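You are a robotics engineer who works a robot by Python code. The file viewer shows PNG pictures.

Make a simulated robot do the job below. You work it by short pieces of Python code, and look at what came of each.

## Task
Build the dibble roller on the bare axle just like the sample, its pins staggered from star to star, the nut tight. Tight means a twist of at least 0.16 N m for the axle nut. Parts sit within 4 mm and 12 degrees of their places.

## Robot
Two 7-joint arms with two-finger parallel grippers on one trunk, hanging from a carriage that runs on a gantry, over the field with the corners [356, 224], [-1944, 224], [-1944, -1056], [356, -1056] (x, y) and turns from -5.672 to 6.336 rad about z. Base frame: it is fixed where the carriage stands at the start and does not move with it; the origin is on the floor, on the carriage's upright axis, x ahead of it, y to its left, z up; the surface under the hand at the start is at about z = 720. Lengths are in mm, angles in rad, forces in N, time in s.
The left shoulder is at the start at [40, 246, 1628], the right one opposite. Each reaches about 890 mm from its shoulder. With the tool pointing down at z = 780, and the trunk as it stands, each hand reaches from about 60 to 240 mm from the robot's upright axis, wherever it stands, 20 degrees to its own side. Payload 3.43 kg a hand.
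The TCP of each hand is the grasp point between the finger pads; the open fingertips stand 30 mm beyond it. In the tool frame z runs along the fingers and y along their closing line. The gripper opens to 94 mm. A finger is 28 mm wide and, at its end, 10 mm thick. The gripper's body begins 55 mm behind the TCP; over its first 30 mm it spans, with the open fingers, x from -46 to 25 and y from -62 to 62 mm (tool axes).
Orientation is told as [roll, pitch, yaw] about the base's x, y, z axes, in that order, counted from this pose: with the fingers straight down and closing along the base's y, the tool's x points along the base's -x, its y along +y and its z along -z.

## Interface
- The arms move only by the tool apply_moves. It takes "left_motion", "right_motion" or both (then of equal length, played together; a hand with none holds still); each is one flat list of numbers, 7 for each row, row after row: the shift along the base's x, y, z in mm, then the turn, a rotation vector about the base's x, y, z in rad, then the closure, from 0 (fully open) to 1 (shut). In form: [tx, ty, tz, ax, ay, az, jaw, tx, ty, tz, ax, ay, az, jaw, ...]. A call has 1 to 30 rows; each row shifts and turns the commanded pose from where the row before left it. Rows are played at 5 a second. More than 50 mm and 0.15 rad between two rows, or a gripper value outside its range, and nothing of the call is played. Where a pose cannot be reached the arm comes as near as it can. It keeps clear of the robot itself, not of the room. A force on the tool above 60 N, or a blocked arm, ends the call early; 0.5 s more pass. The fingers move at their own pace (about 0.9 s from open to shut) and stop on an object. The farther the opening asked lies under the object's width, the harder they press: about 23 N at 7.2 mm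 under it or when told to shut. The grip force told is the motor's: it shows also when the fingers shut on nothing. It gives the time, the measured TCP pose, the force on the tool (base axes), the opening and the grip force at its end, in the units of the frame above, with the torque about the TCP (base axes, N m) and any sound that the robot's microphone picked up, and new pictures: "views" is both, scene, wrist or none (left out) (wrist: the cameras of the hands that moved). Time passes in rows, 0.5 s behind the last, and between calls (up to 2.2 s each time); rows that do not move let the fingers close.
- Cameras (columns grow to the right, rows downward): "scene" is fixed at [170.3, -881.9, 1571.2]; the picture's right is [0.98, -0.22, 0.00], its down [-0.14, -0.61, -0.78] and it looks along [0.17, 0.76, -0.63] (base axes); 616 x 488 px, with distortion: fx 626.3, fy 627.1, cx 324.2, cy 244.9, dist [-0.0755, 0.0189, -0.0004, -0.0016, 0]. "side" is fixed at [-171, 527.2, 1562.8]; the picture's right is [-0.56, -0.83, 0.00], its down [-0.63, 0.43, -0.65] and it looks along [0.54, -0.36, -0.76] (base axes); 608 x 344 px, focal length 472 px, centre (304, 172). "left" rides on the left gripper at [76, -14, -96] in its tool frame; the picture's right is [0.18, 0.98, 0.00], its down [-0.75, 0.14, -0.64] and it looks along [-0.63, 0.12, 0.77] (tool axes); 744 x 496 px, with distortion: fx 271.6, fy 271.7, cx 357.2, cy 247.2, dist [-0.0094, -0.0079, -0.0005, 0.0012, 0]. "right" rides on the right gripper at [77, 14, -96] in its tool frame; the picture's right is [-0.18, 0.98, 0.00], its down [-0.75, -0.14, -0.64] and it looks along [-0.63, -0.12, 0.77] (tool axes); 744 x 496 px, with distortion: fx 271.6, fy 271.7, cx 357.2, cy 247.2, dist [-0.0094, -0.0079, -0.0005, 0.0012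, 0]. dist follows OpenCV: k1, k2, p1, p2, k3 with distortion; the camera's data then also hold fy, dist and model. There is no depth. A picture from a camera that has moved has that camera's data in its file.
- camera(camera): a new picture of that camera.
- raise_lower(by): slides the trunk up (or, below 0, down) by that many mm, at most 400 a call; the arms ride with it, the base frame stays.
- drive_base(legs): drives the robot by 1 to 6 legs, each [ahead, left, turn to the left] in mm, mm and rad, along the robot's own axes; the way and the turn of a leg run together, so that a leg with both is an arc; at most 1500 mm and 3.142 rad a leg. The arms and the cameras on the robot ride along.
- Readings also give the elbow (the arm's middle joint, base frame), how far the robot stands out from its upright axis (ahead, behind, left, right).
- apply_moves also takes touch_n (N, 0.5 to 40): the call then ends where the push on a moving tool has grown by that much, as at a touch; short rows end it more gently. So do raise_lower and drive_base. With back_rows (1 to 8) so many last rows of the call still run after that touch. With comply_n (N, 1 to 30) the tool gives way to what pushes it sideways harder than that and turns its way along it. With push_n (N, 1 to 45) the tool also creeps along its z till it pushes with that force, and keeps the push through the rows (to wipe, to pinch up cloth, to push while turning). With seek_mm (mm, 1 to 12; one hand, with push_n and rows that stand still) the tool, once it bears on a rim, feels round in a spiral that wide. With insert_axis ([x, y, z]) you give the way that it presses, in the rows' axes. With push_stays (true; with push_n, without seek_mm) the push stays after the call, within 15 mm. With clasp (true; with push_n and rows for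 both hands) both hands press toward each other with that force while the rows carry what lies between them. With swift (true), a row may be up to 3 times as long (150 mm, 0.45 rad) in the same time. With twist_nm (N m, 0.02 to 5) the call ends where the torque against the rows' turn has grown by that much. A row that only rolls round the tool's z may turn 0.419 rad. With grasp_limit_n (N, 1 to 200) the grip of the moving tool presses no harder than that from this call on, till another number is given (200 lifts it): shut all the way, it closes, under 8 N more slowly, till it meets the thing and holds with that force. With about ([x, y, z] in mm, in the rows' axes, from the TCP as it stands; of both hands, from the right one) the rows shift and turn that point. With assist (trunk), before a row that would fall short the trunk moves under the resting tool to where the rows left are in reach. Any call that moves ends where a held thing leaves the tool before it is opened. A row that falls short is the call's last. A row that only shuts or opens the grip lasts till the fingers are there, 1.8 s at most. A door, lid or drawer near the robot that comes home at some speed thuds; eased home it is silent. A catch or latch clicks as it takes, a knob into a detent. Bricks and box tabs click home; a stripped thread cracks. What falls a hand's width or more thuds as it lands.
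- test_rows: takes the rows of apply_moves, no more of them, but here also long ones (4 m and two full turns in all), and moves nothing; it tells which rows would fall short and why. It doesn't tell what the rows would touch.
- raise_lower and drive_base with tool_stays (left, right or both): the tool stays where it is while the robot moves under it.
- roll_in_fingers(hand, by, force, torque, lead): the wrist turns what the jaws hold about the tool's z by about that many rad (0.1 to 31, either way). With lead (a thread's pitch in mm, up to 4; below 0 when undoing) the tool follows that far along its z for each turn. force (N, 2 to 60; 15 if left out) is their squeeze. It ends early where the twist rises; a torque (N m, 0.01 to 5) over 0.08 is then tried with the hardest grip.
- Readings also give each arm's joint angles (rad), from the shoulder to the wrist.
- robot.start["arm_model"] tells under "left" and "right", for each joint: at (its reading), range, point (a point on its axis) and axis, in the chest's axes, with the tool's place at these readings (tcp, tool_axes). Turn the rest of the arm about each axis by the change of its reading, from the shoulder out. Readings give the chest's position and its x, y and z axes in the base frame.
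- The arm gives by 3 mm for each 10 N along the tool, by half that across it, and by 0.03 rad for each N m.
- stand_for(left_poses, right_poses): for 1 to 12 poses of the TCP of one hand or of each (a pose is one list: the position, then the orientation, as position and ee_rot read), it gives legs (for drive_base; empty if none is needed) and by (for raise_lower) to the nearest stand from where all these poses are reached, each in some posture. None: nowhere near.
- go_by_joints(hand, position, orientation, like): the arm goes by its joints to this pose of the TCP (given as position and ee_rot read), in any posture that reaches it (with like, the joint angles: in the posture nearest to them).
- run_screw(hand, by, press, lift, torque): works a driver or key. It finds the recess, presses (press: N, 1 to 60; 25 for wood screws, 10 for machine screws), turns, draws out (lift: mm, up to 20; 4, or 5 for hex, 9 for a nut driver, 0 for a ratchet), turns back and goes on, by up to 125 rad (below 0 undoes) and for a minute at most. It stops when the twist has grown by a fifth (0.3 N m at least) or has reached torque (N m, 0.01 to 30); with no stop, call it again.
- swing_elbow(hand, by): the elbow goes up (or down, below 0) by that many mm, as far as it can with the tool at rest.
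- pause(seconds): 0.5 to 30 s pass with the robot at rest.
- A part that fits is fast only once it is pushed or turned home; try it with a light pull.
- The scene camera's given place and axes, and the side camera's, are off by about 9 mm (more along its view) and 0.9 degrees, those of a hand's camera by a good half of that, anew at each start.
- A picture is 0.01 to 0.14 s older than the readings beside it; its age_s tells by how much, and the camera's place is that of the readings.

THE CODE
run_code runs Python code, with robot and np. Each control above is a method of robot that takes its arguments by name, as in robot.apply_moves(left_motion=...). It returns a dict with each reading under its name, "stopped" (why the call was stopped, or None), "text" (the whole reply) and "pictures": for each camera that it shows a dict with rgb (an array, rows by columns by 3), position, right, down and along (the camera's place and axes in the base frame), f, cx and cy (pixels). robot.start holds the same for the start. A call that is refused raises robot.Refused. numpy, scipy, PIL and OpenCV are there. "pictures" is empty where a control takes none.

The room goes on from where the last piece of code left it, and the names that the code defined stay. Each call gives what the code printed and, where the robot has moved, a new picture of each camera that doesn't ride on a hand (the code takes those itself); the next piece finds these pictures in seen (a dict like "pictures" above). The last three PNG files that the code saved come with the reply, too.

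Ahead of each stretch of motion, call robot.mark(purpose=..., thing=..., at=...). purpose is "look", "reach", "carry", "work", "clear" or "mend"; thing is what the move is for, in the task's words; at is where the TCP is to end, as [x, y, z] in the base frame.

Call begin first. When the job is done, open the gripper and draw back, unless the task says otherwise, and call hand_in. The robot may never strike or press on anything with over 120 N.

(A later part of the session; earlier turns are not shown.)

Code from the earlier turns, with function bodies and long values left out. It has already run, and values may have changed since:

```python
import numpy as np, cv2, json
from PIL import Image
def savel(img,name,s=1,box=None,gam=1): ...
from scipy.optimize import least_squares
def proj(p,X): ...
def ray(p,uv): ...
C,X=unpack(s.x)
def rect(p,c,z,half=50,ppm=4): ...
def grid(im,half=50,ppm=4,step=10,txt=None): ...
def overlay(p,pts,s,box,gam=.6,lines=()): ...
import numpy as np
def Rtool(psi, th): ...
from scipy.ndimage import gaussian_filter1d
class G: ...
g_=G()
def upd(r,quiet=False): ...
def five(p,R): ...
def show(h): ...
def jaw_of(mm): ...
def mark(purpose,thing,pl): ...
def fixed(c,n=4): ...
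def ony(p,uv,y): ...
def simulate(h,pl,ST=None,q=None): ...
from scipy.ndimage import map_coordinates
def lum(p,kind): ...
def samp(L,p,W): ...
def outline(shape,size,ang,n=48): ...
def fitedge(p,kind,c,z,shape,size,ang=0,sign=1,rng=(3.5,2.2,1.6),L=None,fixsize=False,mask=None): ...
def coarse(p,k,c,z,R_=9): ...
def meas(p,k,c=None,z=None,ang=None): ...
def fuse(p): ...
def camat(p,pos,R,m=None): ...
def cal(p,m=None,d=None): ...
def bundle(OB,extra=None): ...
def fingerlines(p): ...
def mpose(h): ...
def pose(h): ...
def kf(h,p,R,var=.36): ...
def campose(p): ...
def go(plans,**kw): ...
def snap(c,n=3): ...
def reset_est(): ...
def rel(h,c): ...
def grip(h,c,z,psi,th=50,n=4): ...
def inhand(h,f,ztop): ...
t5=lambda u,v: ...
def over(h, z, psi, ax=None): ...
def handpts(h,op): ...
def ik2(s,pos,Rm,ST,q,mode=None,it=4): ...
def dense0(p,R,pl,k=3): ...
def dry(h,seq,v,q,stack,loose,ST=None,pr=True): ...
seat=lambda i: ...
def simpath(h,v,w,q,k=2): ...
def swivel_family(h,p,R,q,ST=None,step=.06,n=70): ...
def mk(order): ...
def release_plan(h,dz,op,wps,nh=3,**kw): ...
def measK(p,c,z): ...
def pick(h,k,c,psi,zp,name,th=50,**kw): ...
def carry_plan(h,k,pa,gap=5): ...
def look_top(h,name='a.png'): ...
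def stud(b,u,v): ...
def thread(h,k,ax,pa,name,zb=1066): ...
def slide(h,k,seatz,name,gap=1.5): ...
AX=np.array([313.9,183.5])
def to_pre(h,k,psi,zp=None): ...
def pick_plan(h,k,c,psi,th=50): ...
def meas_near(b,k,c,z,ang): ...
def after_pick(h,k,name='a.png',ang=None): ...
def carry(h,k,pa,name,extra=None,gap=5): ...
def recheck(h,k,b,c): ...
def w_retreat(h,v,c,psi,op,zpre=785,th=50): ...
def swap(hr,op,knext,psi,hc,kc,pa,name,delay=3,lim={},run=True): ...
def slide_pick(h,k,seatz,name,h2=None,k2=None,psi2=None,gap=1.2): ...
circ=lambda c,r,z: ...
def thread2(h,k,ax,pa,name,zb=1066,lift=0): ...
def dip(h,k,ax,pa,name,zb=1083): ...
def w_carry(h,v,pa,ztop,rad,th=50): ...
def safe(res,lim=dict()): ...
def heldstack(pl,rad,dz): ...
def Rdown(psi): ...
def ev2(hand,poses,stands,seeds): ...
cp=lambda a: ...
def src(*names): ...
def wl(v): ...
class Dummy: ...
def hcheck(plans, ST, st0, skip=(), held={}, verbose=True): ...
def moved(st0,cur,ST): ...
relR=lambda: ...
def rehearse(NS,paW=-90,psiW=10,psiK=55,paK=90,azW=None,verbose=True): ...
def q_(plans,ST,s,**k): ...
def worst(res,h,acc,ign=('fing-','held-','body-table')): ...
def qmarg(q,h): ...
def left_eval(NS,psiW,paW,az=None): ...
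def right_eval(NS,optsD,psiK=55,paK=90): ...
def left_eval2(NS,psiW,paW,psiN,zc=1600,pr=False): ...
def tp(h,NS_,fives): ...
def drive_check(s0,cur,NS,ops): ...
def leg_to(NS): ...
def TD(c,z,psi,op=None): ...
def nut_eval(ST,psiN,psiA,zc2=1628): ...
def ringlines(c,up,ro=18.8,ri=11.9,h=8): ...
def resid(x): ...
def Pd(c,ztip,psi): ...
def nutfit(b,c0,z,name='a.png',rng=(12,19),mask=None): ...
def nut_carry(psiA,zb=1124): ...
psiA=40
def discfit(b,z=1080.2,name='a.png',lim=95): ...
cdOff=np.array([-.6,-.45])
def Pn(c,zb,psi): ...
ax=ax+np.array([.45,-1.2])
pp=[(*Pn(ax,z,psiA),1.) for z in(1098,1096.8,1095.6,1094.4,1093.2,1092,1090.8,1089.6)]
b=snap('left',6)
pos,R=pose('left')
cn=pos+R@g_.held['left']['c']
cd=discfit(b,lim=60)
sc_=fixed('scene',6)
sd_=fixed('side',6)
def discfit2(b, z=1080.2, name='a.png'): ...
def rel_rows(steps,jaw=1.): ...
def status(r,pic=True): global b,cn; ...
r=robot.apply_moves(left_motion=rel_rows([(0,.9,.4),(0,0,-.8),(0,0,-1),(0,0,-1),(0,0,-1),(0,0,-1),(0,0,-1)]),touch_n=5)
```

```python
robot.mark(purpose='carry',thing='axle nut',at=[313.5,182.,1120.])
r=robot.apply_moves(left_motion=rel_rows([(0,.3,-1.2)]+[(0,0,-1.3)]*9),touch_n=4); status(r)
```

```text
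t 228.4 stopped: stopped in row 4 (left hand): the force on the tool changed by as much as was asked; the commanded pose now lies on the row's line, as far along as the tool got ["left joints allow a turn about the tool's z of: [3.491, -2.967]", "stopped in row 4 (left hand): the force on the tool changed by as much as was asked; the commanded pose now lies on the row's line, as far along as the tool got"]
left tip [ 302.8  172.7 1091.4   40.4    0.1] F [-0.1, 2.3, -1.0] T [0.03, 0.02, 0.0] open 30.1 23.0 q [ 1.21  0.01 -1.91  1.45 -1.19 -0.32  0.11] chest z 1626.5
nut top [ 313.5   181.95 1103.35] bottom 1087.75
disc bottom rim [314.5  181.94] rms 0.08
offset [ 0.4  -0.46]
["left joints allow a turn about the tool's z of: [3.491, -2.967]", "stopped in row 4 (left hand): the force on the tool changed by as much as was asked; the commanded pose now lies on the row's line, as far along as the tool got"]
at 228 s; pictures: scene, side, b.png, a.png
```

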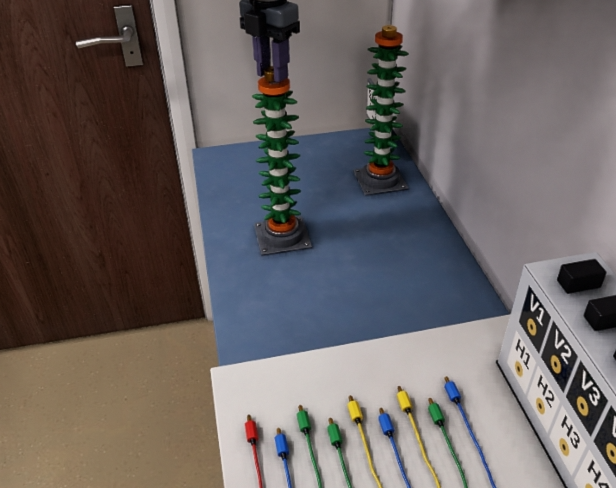

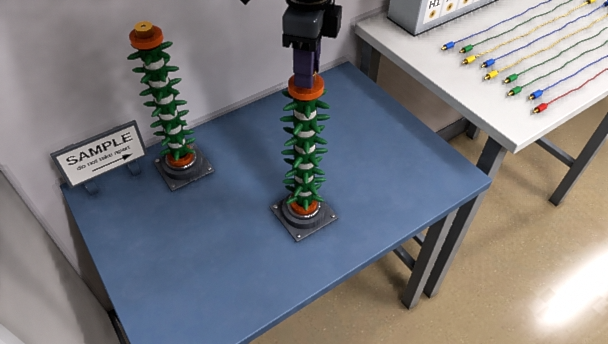

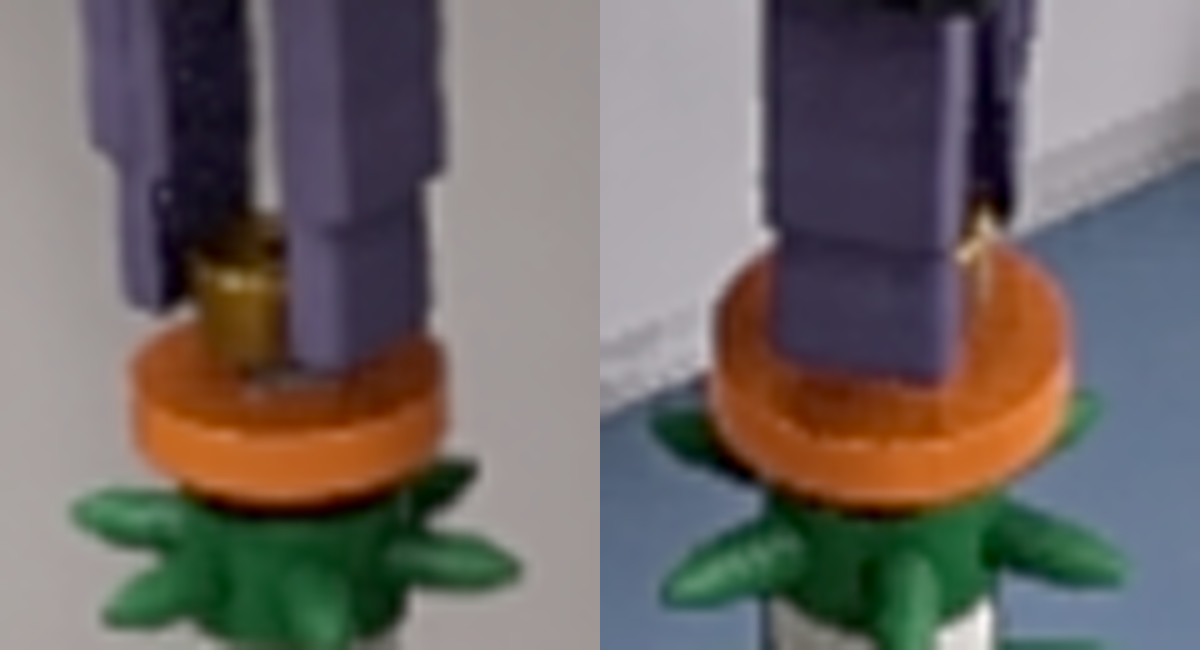

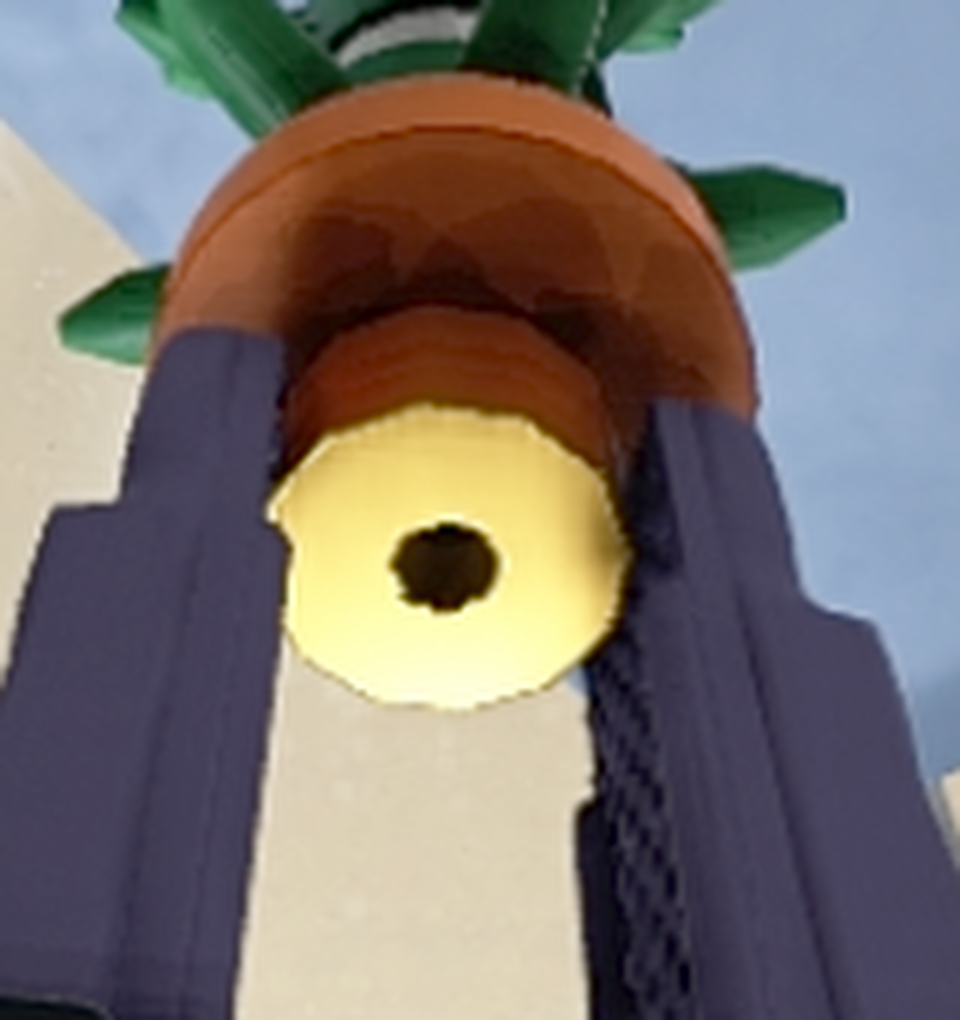

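```python
robot.mark(purpose='work',thing='axle nut',at=[313.5,182.,1120.5])
r=robot.apply_moves(left_motion=rel_rows([(0,0,0,0,0,-.2)]+[(0,0,0,0,0,-.39)]*7+[(0,0,0,0,0,-.2)]),push_n=4,twist_nm=.2); status(r)
```

```text
t 230.8 stopped: None ["left joints allow a turn about the tool's z of: [0.349, -6.109]"]
left tip [ 324.7  190.9 1090.3 -139.4   -0.2] F [0.6, 2.2, 2.0] T [0.16, -0.05, 0.03] open 29.5 23.1 q [ 1.61 -0.28 -2.48  1.55 -0.65  0.05 -2.62] chest z 1626.4
nut top [ 313.21  181.68 1102.4 ] bottom 1086.8
disc bottom rim [311.92 180.16] rms 0.08
offset [-1.89 -1.97]
["left joints allow a turn about the tool's z of: [0.349, -6.109]"]
at 231 s; pictures: scene, side, b.png, a.png
```

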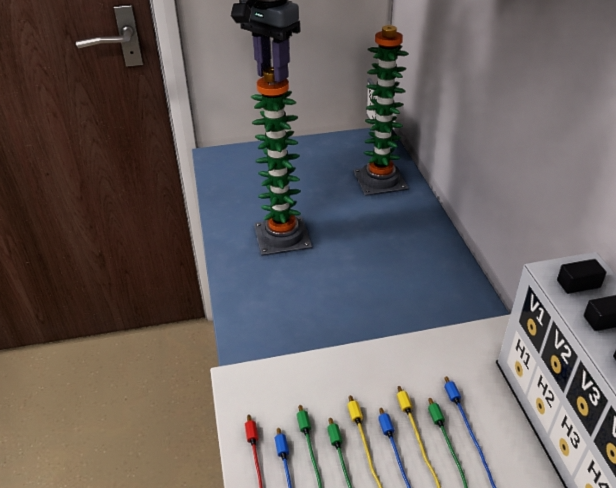

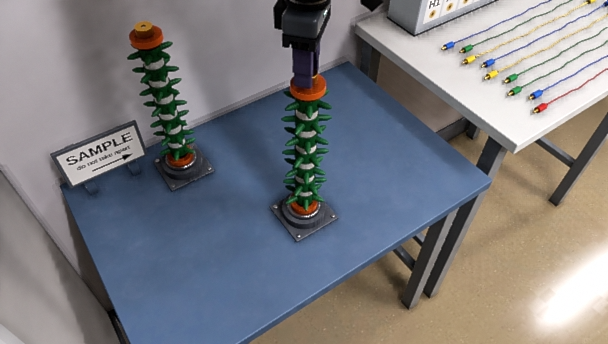

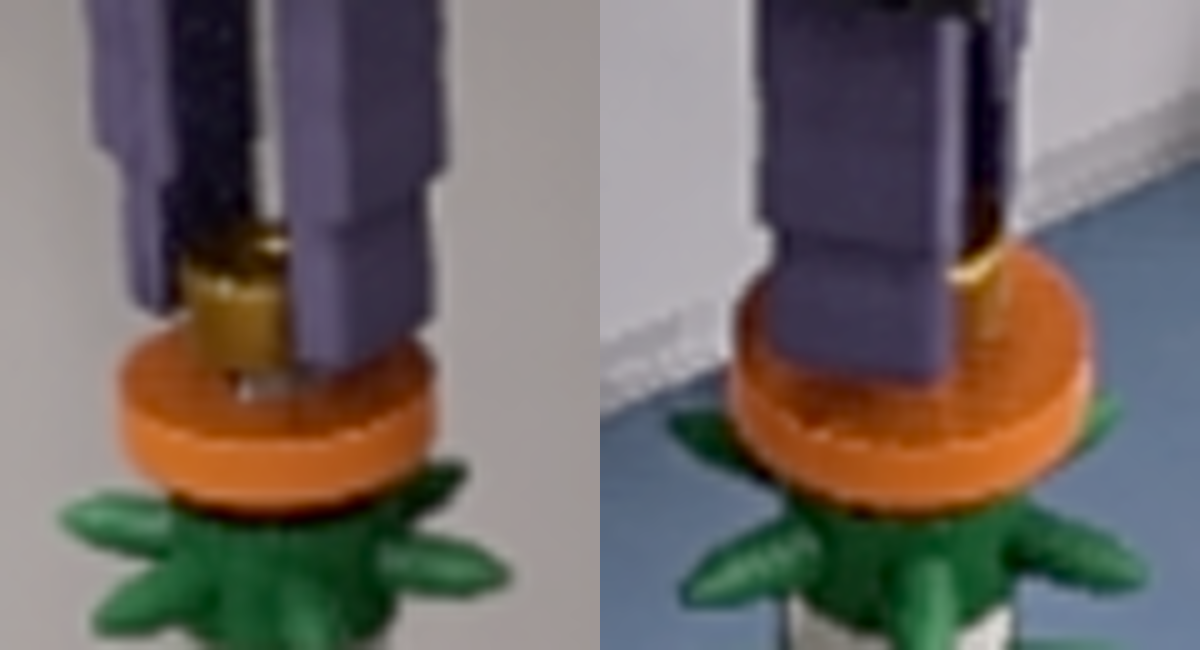

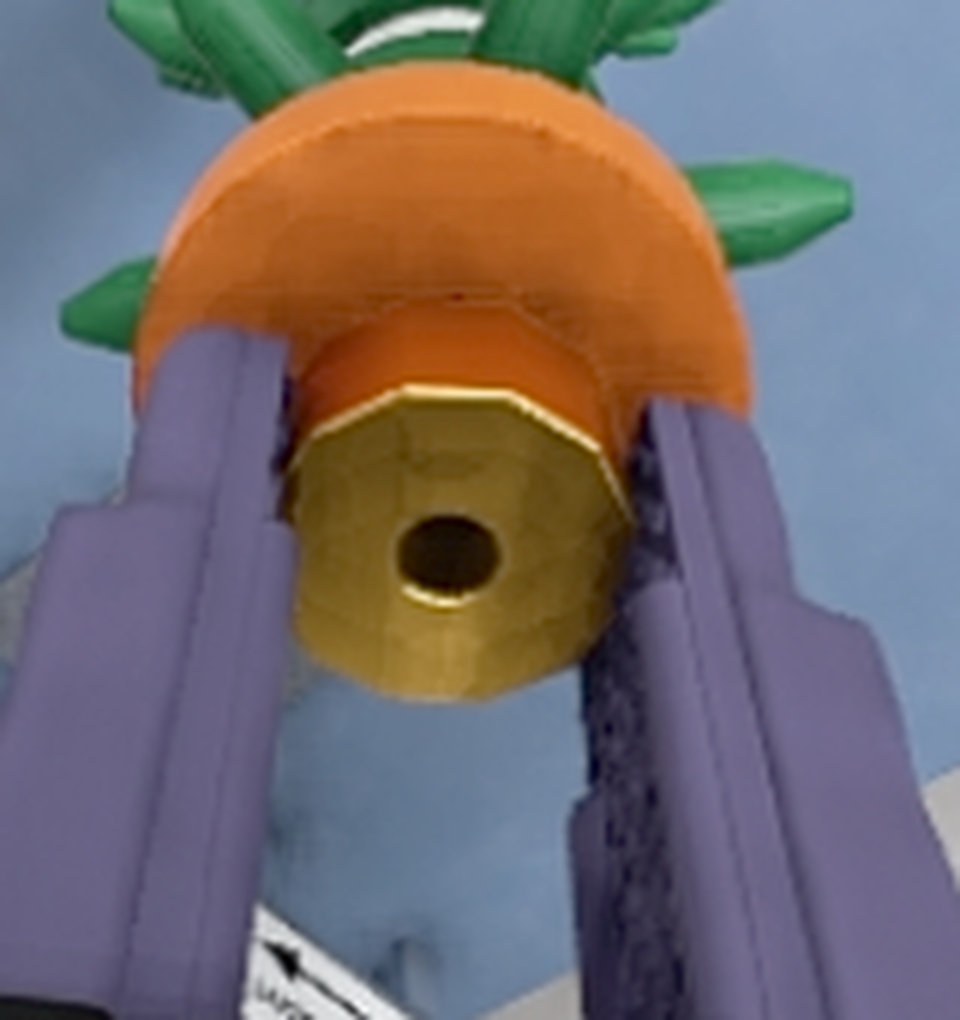

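```python
sc_=fixed('scene',10); sd_=fixed('side',10)
P0=robot.start['pictures']
def pair(a,b_,box,s=10):
    f=lambda im:cv2.resize((255*(im[box[1]:box[3],box[0]:box[2]]/255.)**.6).astype(np.uint8),None,fx=s,fy=s,interpolation=cv2.INTER_CUBIC)
    return np.hstack([f(a),f(b_)])
A=pair(P0['scene']['rgb'],sc_['rgb'],(250,212,320,260),8); B=pair(P0['side']['rgb'],sd_['rgb'],(270,192,340,245),8)
Image.fromarray(np.vstack([A,B])).save('a.png')
def shift(a,b_,c,h=4):
    g=lambda im:cv2.resize(im.astype(np.float32).mean(2),None,fx=10,fy=10,interpolation=cv2.INTER_CUBIC)
    u,v=np.round(c).astype(int); T_=g(a[v-h:v+h+1,u-h:u+h+1]); I=g(b_[v-h-3:v+h+4,u-h-3:u+h+4]); m=cv2.matchTemplate(I,T_,cv2.TM_CCOEFF_NORMED); j,i=np.unravel_index(m.argmax(),m.shape); return (i-30)/10,(j-30)/10,round(float(m.max()),2)
for nm,p in(('scene',sc_),('side',sd_)):
    for k in('B1','B2','B3','B7','B4','B5'):
        c_=proj(p,[X[k]])[0]; print(nm,k,c_.round(1),shift(P0[nm]['rgb'],p['rgb'],c_))
```

```text
scene B1 [257.8 224.4] (np.float64(0.0), np.float64(0.0), 0.96)
scene B2 [264.  249.9] (np.float64(0.0), np.float64(0.0), 0.98)
scene B3 [306. 243.] (np.float64(0.0), np.float64(0.0), 0.97)
scene B7 [298.5 218.3] (np.float64(0.5), np.float64(2.0), 0.8)
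scene B4 [356.9 170.2] (np.float64(0.1), np.float64(0.0), 0.98)
scene B5 [366.7 190.7] (np.float64(0.0), np.float64(-0.1), 0.95)
side B1 [298.4 235.4] (np.float64(0.0), np.float64(0.0), 1.0)
side B2 [332.6 215.6] (np.float64(0.0), np.float64(0.0), 0.99)
side B3 [308.  188.9] (np.float64(3.0), np.float64(-2.4), 0.37)
side B7 [274.6 206.3] (np.float64(-0.1), np.float64(-0.1), 0.96)
side B4 [173.  185.4] (np.float64(-0.1), np.float64(0.0), 0.98)
side B5 [209.2 168.6] (np.float64(0.0), np.float64(0.0), 0.97)
at 231 s; pictures: a.png
```

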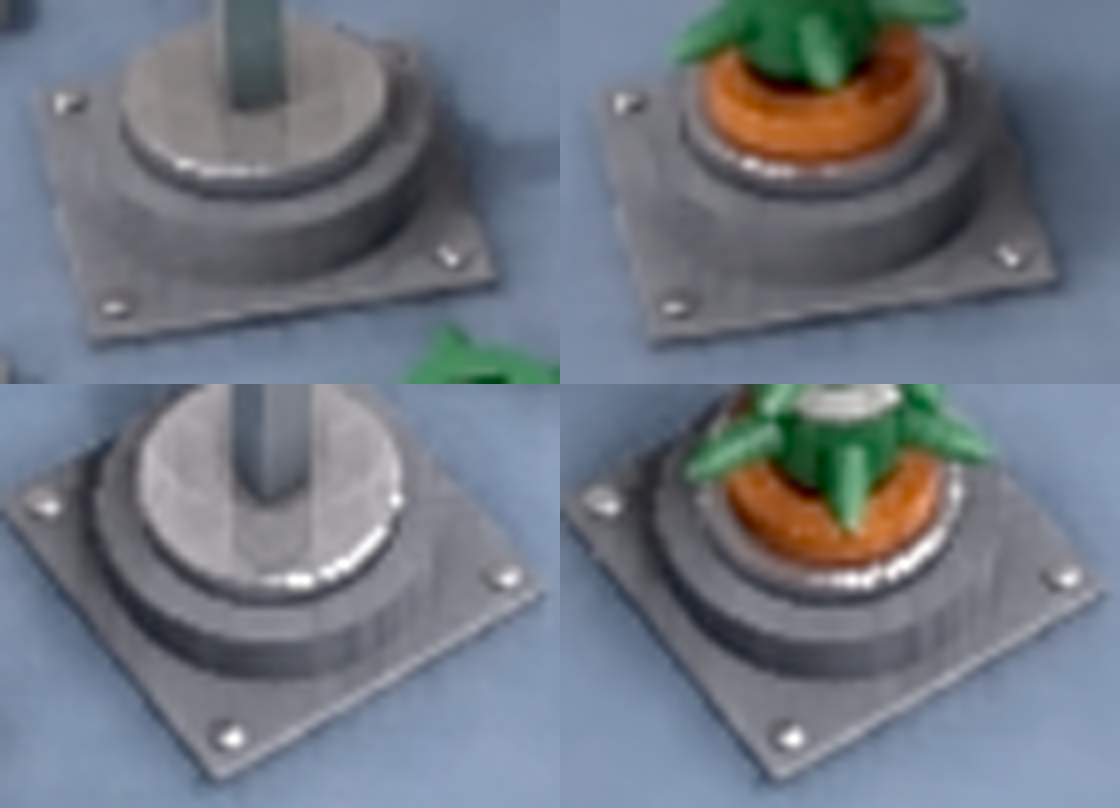

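```python
robot.mark(purpose='work',thing='axle nut',at=[314.,182.6,1120.5])
j=jaw_of(43)
r=robot.apply_moves(left_motion=rel_rows([(0,0,0),(0,0,0),(0,.4,0,0,0,.2)],j)+rel_rows([(0,0,0,0,0,.408)]*8+[(0,0,0,0,0,.2)],j)); status(r)
pos,R=pose('left'); c=nutfit(b,pos,1102.4,name='c.png',mask=lambda a:np.abs(np.cos(np.radians(a-five(pos,R)[3])))>.2); print(pos, R.T@(np.r_[c,1102.4]-pos))
```

```text
t 234.6 stopped: None ["left joints allow a turn about the tool's z of: [4.014, -2.443]"]
left tip [ 307.3  168.6 1088.8   70.7   -0.3] F [0.1, -0.5, 0.5] T [0.01, 0.01, 0.02] open 43.2 0.0 q [ 1.13  0.04 -1.81  1.43 -1.25 -0.39  0.58] chest z 1625.7
nut top [ 312.35  182.41 1101.2 ] bottom 1085.6
disc bottom rim [313.88 183.27] rms 0.08
offset [0.94 0.41]
["left joints allow a turn about the tool's z of: [4.014, -2.443]"]
nut [313.  182.7] half flats 15.38 flats at 19.2 rms 0.78
[ 311.98  182.17 1119.1 ] [ 0.93  0.82 16.69]
at 235 s; pictures: scene, side, b.png, a.png, c.png
```

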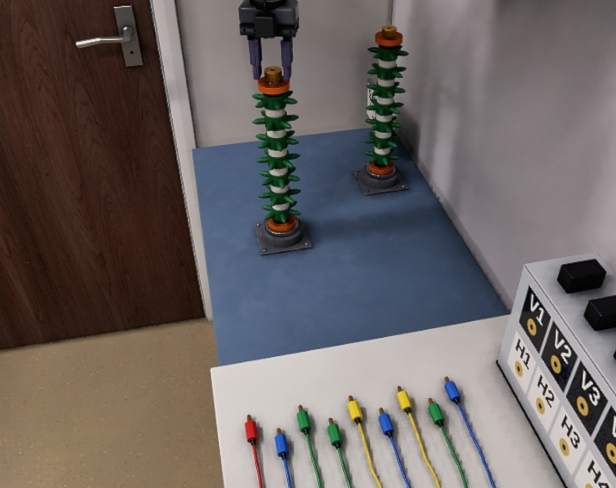

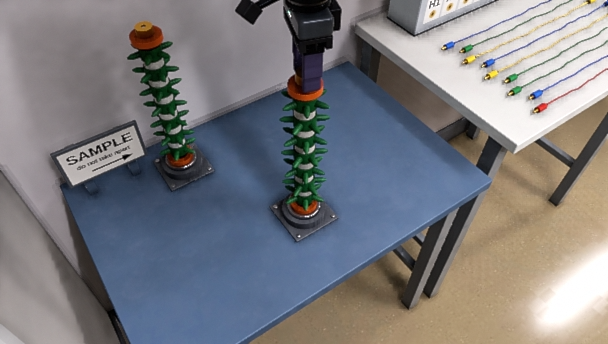

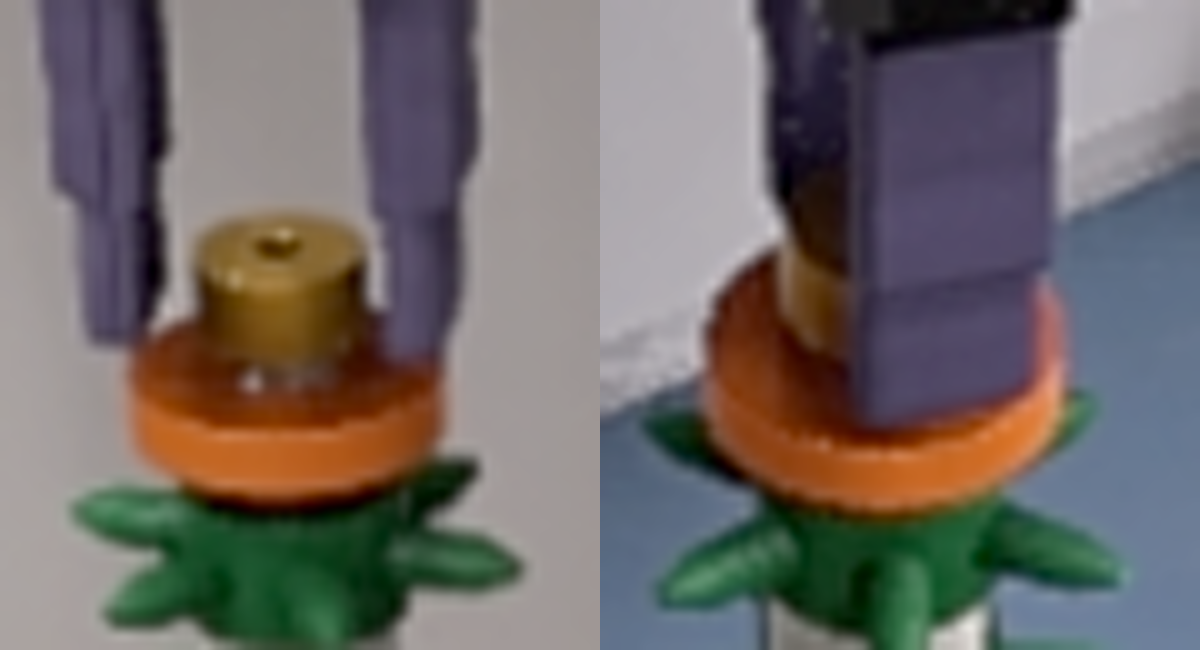

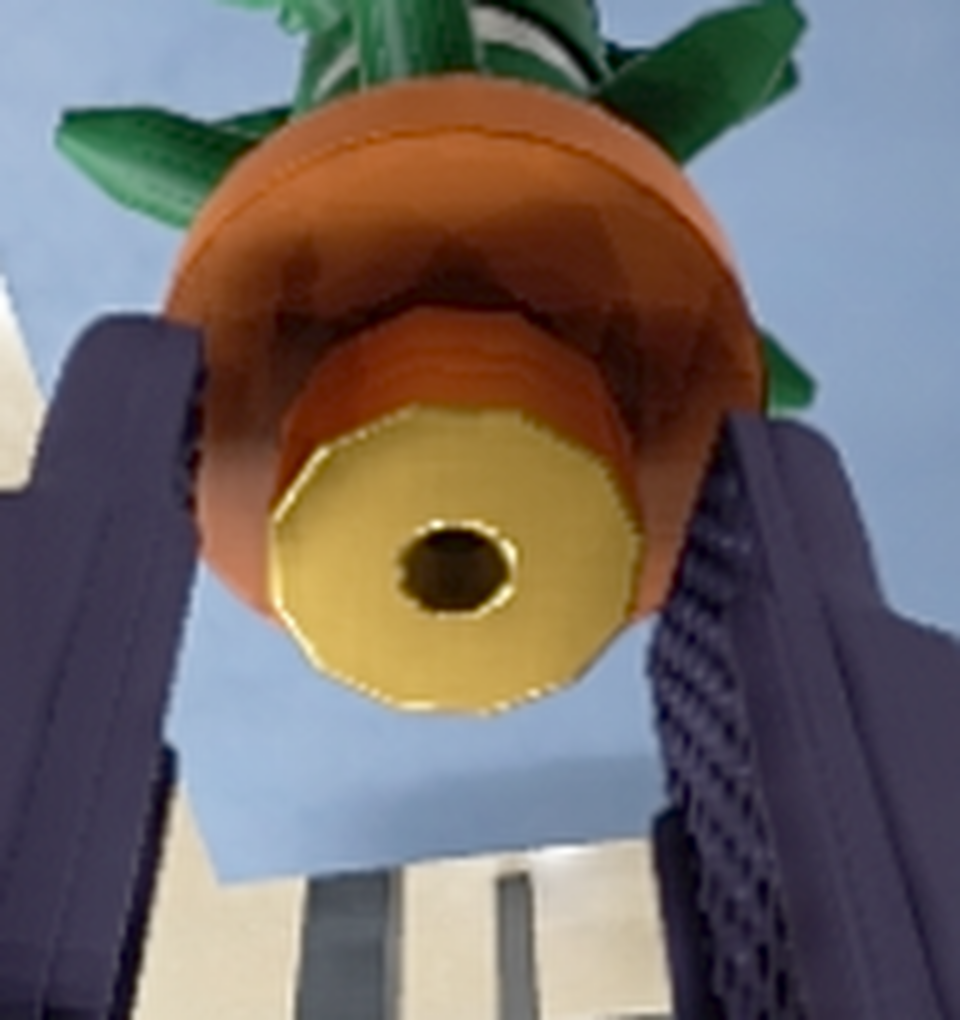

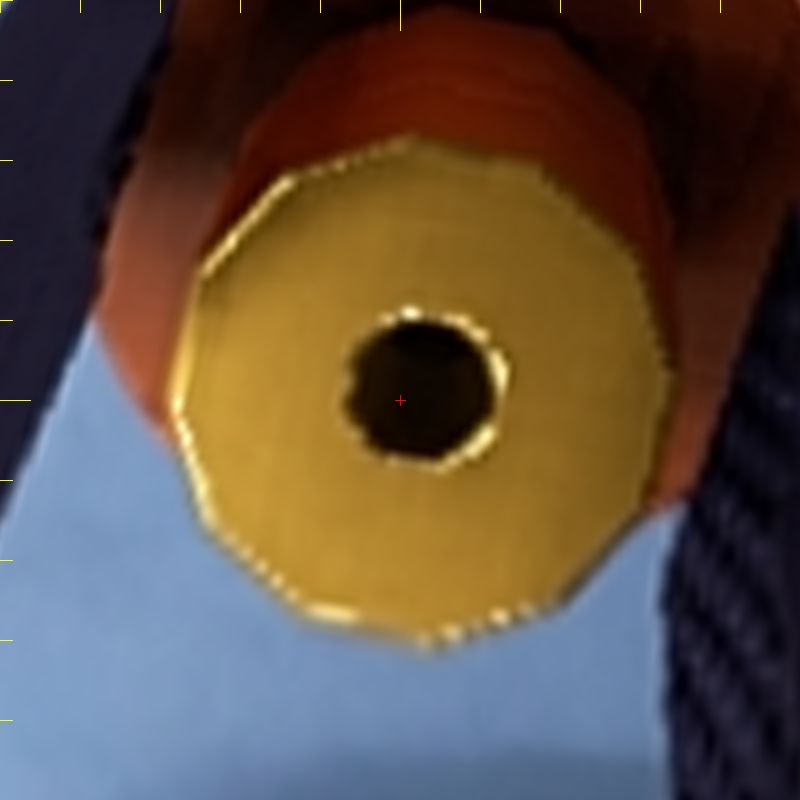

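```python
b_before=b; pos_before=pos
robot.mark(purpose='work',thing='axle nut',at=[313.5,183.,1116.])
r=robot.apply_moves(left_motion=rel_rows([(1.1,.7,1.2,0,0,.14)],jaw_of(39)))
r=robot.roll_in_fingers(hand='left',by=20,force=15,torque=.25,lead=1.25); status(r)
```

```text
t 296.9 stopped: None ['fingers rolled: 19.548', 'strokes: 7']
left tip [ 325.2  191.7 1086.6 -142.1    0.3] F [0.1, 1.0, -1.1] T [0.0, 0.01, 0.02] open 47.2 0.0 q [ 1.46 -0.14 -2.29  1.49 -0.87 -0.05 -2.85] chest z 1626.0
nut top [ 313.93  183.6  1098.72] bottom 1083.12
disc bottom rim [314.88 184.43] rms 0.09
offset [0.35 0.38]
['fingers rolled: 19.548', 'strokes: 7']
at 297 s; pictures: scene, side, b.png, a.png
```

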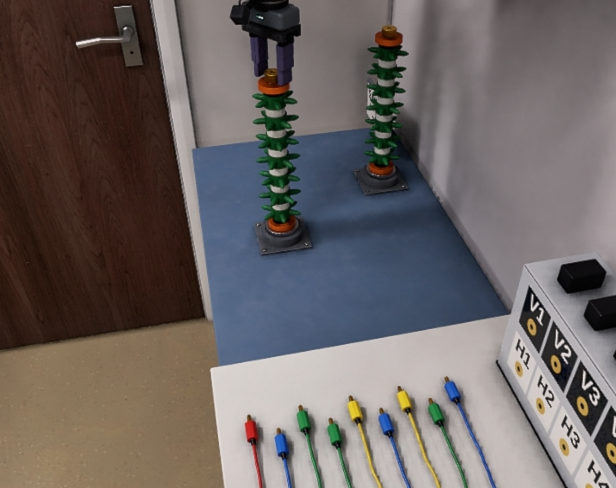

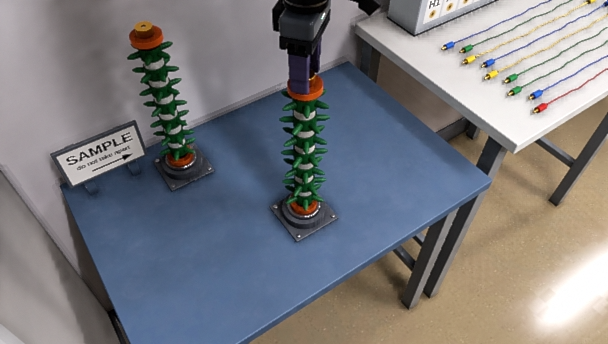

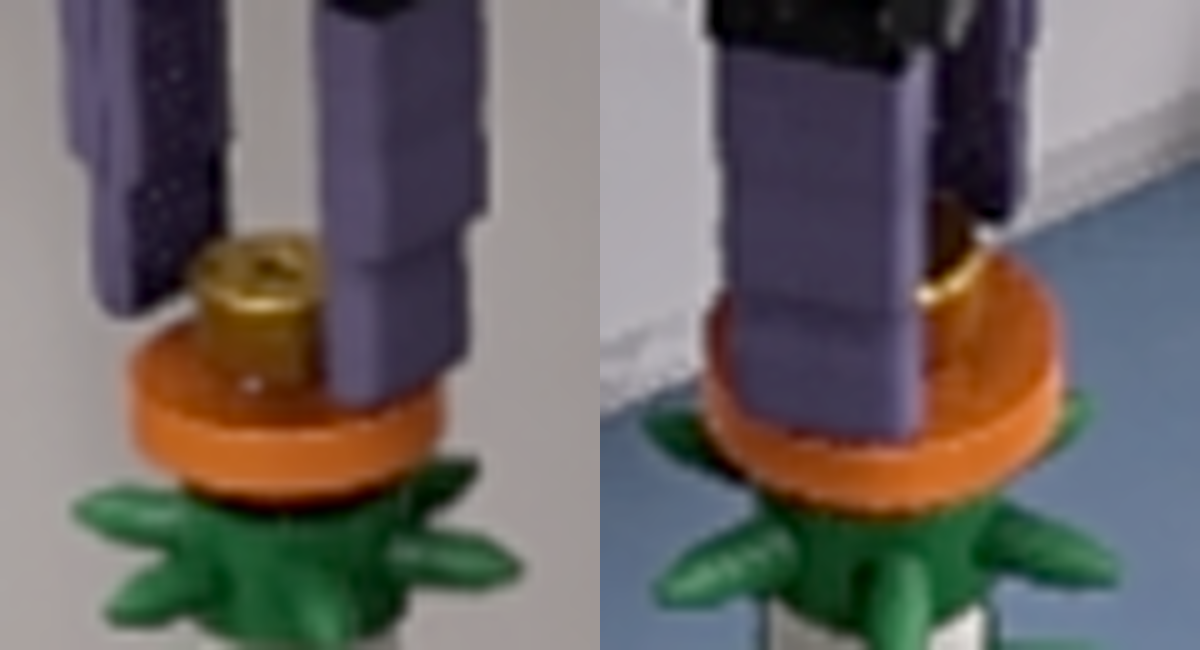

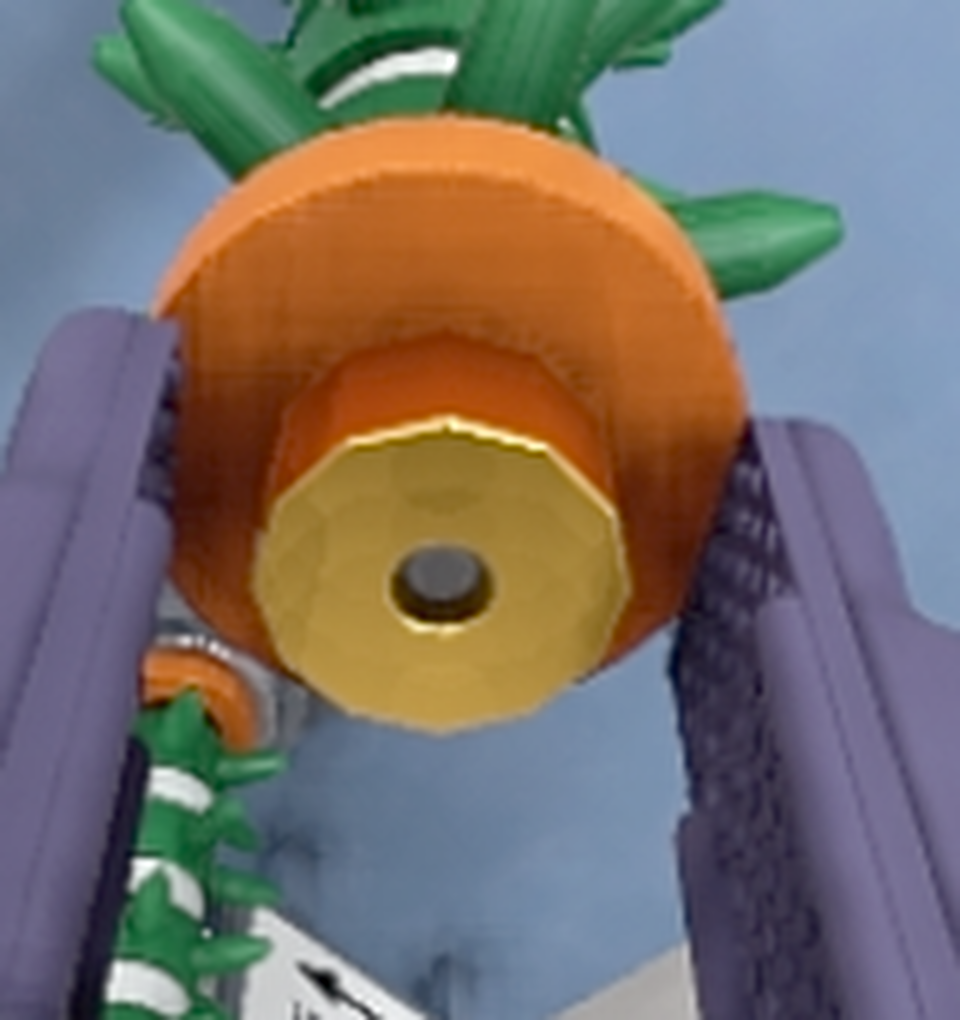

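```python
robot.mark(purpose='work',thing='axle nut',at=[313.8,183.,1113.5])
r=robot.apply_moves(left_motion=rel_rows([(0,0,0,0,0,.2)]+[(0,0,0,0,0,.408)]*8+[(0,0,0,0,0,.2)],jaw_of(42)))
r=robot.roll_in_fingers(hand='left',by=26,force=15,torque=.25,lead=1.25); status(r)
```

```text
t 315.2 stopped: the twist at the wrist rose to the torque asked for ['fingers rolled: 3.107', 'strokes: 3', 'stopped: the twist at the wrist rose to the torque asked for']
left tip [ 307.6  196.4 1086.1  -60.3    0.2] F [-0.5, -0.2, 0.5] T [-0.02, 0.0, -0.01] open 48.5 0.1 q [ 1.37 -0.06 -2.15  1.48 -0.98 -0.16 -1.52] chest z 1626.1
nut top [ 314.14  184.17 1098.23] bottom 1082.63
disc bottom rim [313.65 184.97] rms 0.09
offset [-1.09  0.35]
['fingers rolled: 3.107', 'strokes: 3', 'stopped: the twist at the wrist rose to the torque asked for']
at 315 s; pictures: scene, side, b.png, a.png
```

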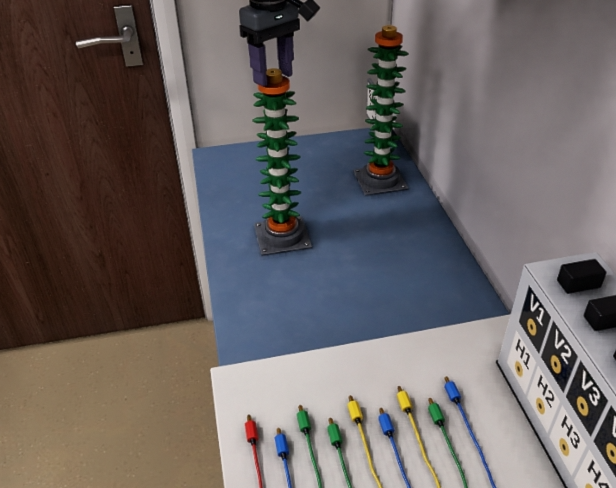

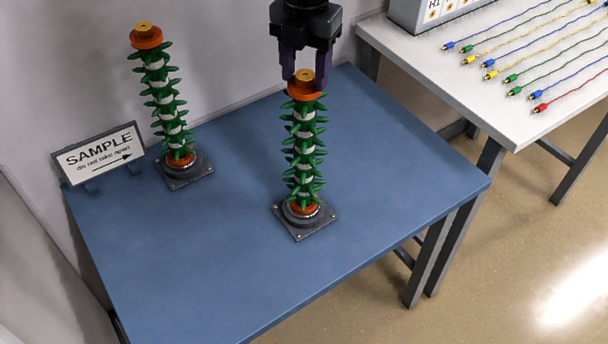

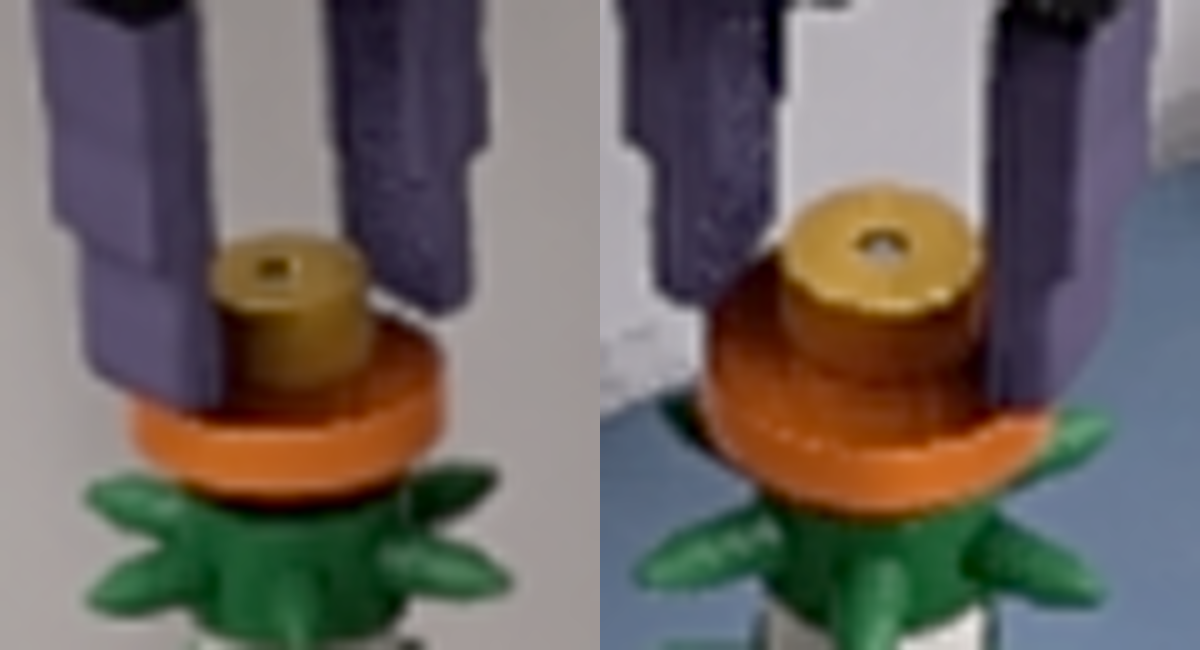

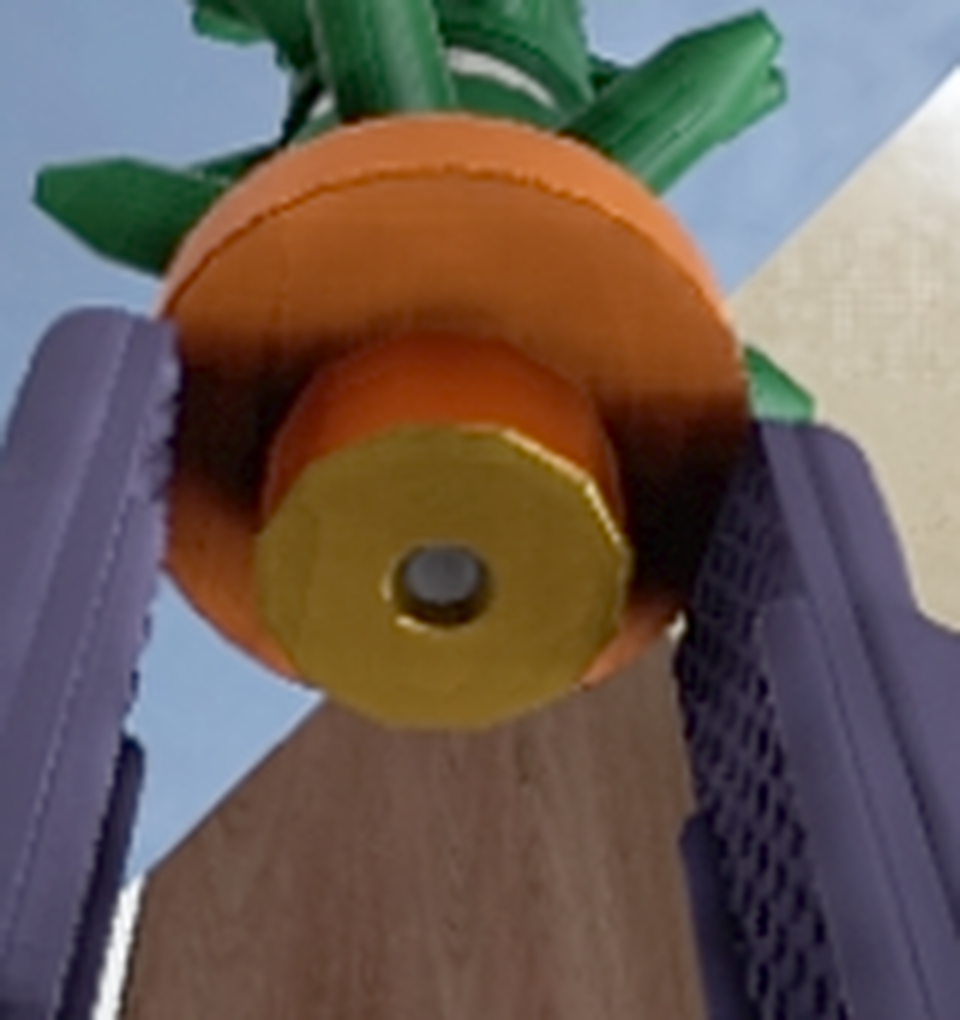

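```python
print(r['text'][-700:])
sc_=fixed('scene',12); sd_=fixed('side',12)
def zoom(p,box,s,g=.7): return cv2.resize((255*(p['rgb'][box[1]:box[3],box[0]:box[2]]/255.)**g).astype(np.uint8),None,fx=s,fy=s,interpolation=cv2.INTER_LANCZOS4)
A=zoom(sc_,(240,55,320,260),6); B=zoom(sc_,(350,15,420,200),6.65); n=min(A.shape[0],B.shape[0]); Image.fromarray(np.hstack([A[:n],B[:n]])).save('a.png')
# upright views of both tops, resampled at the same mm scale
def elev(p,c,zc,half=40,ppm=8):
    t,_=ray(p,[[300,200]]); d=np.r_[c,zc]-t; d/=np.linalg.norm(d); e1=np.cross(d,[0,0,1.]); e1/=np.linalg.norm(e1); e2=np.cross(e1,d)
    n=int(2*half*ppm); g=(np.arange(n)+.5)/ppm-half; xx,yy=np.meshgrid(g,-g); W=np.r_[c,zc]+xx.reshape(-1,1)*e1+yy.reshape(-1,1)*e2
    uv=proj(p,W).astype(np.float32).reshape(n,n,2); im=cv2.remap(p['rgb'],uv[...,0],uv[...,1],cv2.INTER_LANCZOS4); print('elev',np.degrees(np.arcsin(-d[2])).round(1)); return grid((255*(im/255.)**.7).astype(np.uint8),half,ppm,5)
SM=np.array([583.2,343.6])
Image.fromarray(np.vstack([np.hstack([elev(p,AX,1082,35),elev(p,SM,1082,35)]) for p in(sc_,sd_)])).save('b.png')
```

```text
left_elbow: [212.1, 399.2, 1538.1]
right_position: [436.5, -6.8, 1398.0]
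right_ee_rot: [0.003, 0.785, -1.656]
right_ft_force: [0.0, -0.1, 0.1]
right_mean force: [0.04, 0.0, 0.05]
right_ft_torque: [0.0, 0.03, 0.0]
right_opening: 75.8
right_finger_force: 0.0
right_joint angles: [1.48, 1.616, -1.627, 2.347, -0.714, 0.141, -1.859]
right_elbow: [274.7, -441.9, 1622.8]
trunk travel left (down, up): [-779.0, 2.0]
robot x, y, heading: [-30.5, 60.3, 0.449]
stands out: [447.0, 94.0, 312.0, 657.0]
chest position: [-30.3, 59.9, 1626.1]
chest axes: [[0.8989, 0.4381, 0.0], [-0.4381, 0.8989, 0.0], [0.0, 0.0, 1.0]]
fingers rolled: 3.107
strokes: 3
stopped: the twist at the wrist rose to the torque asked for
elev 24.8
elev 20.9
elev 39.1
elev 31.9
at 315 s; pictures: a.png, b.png
```

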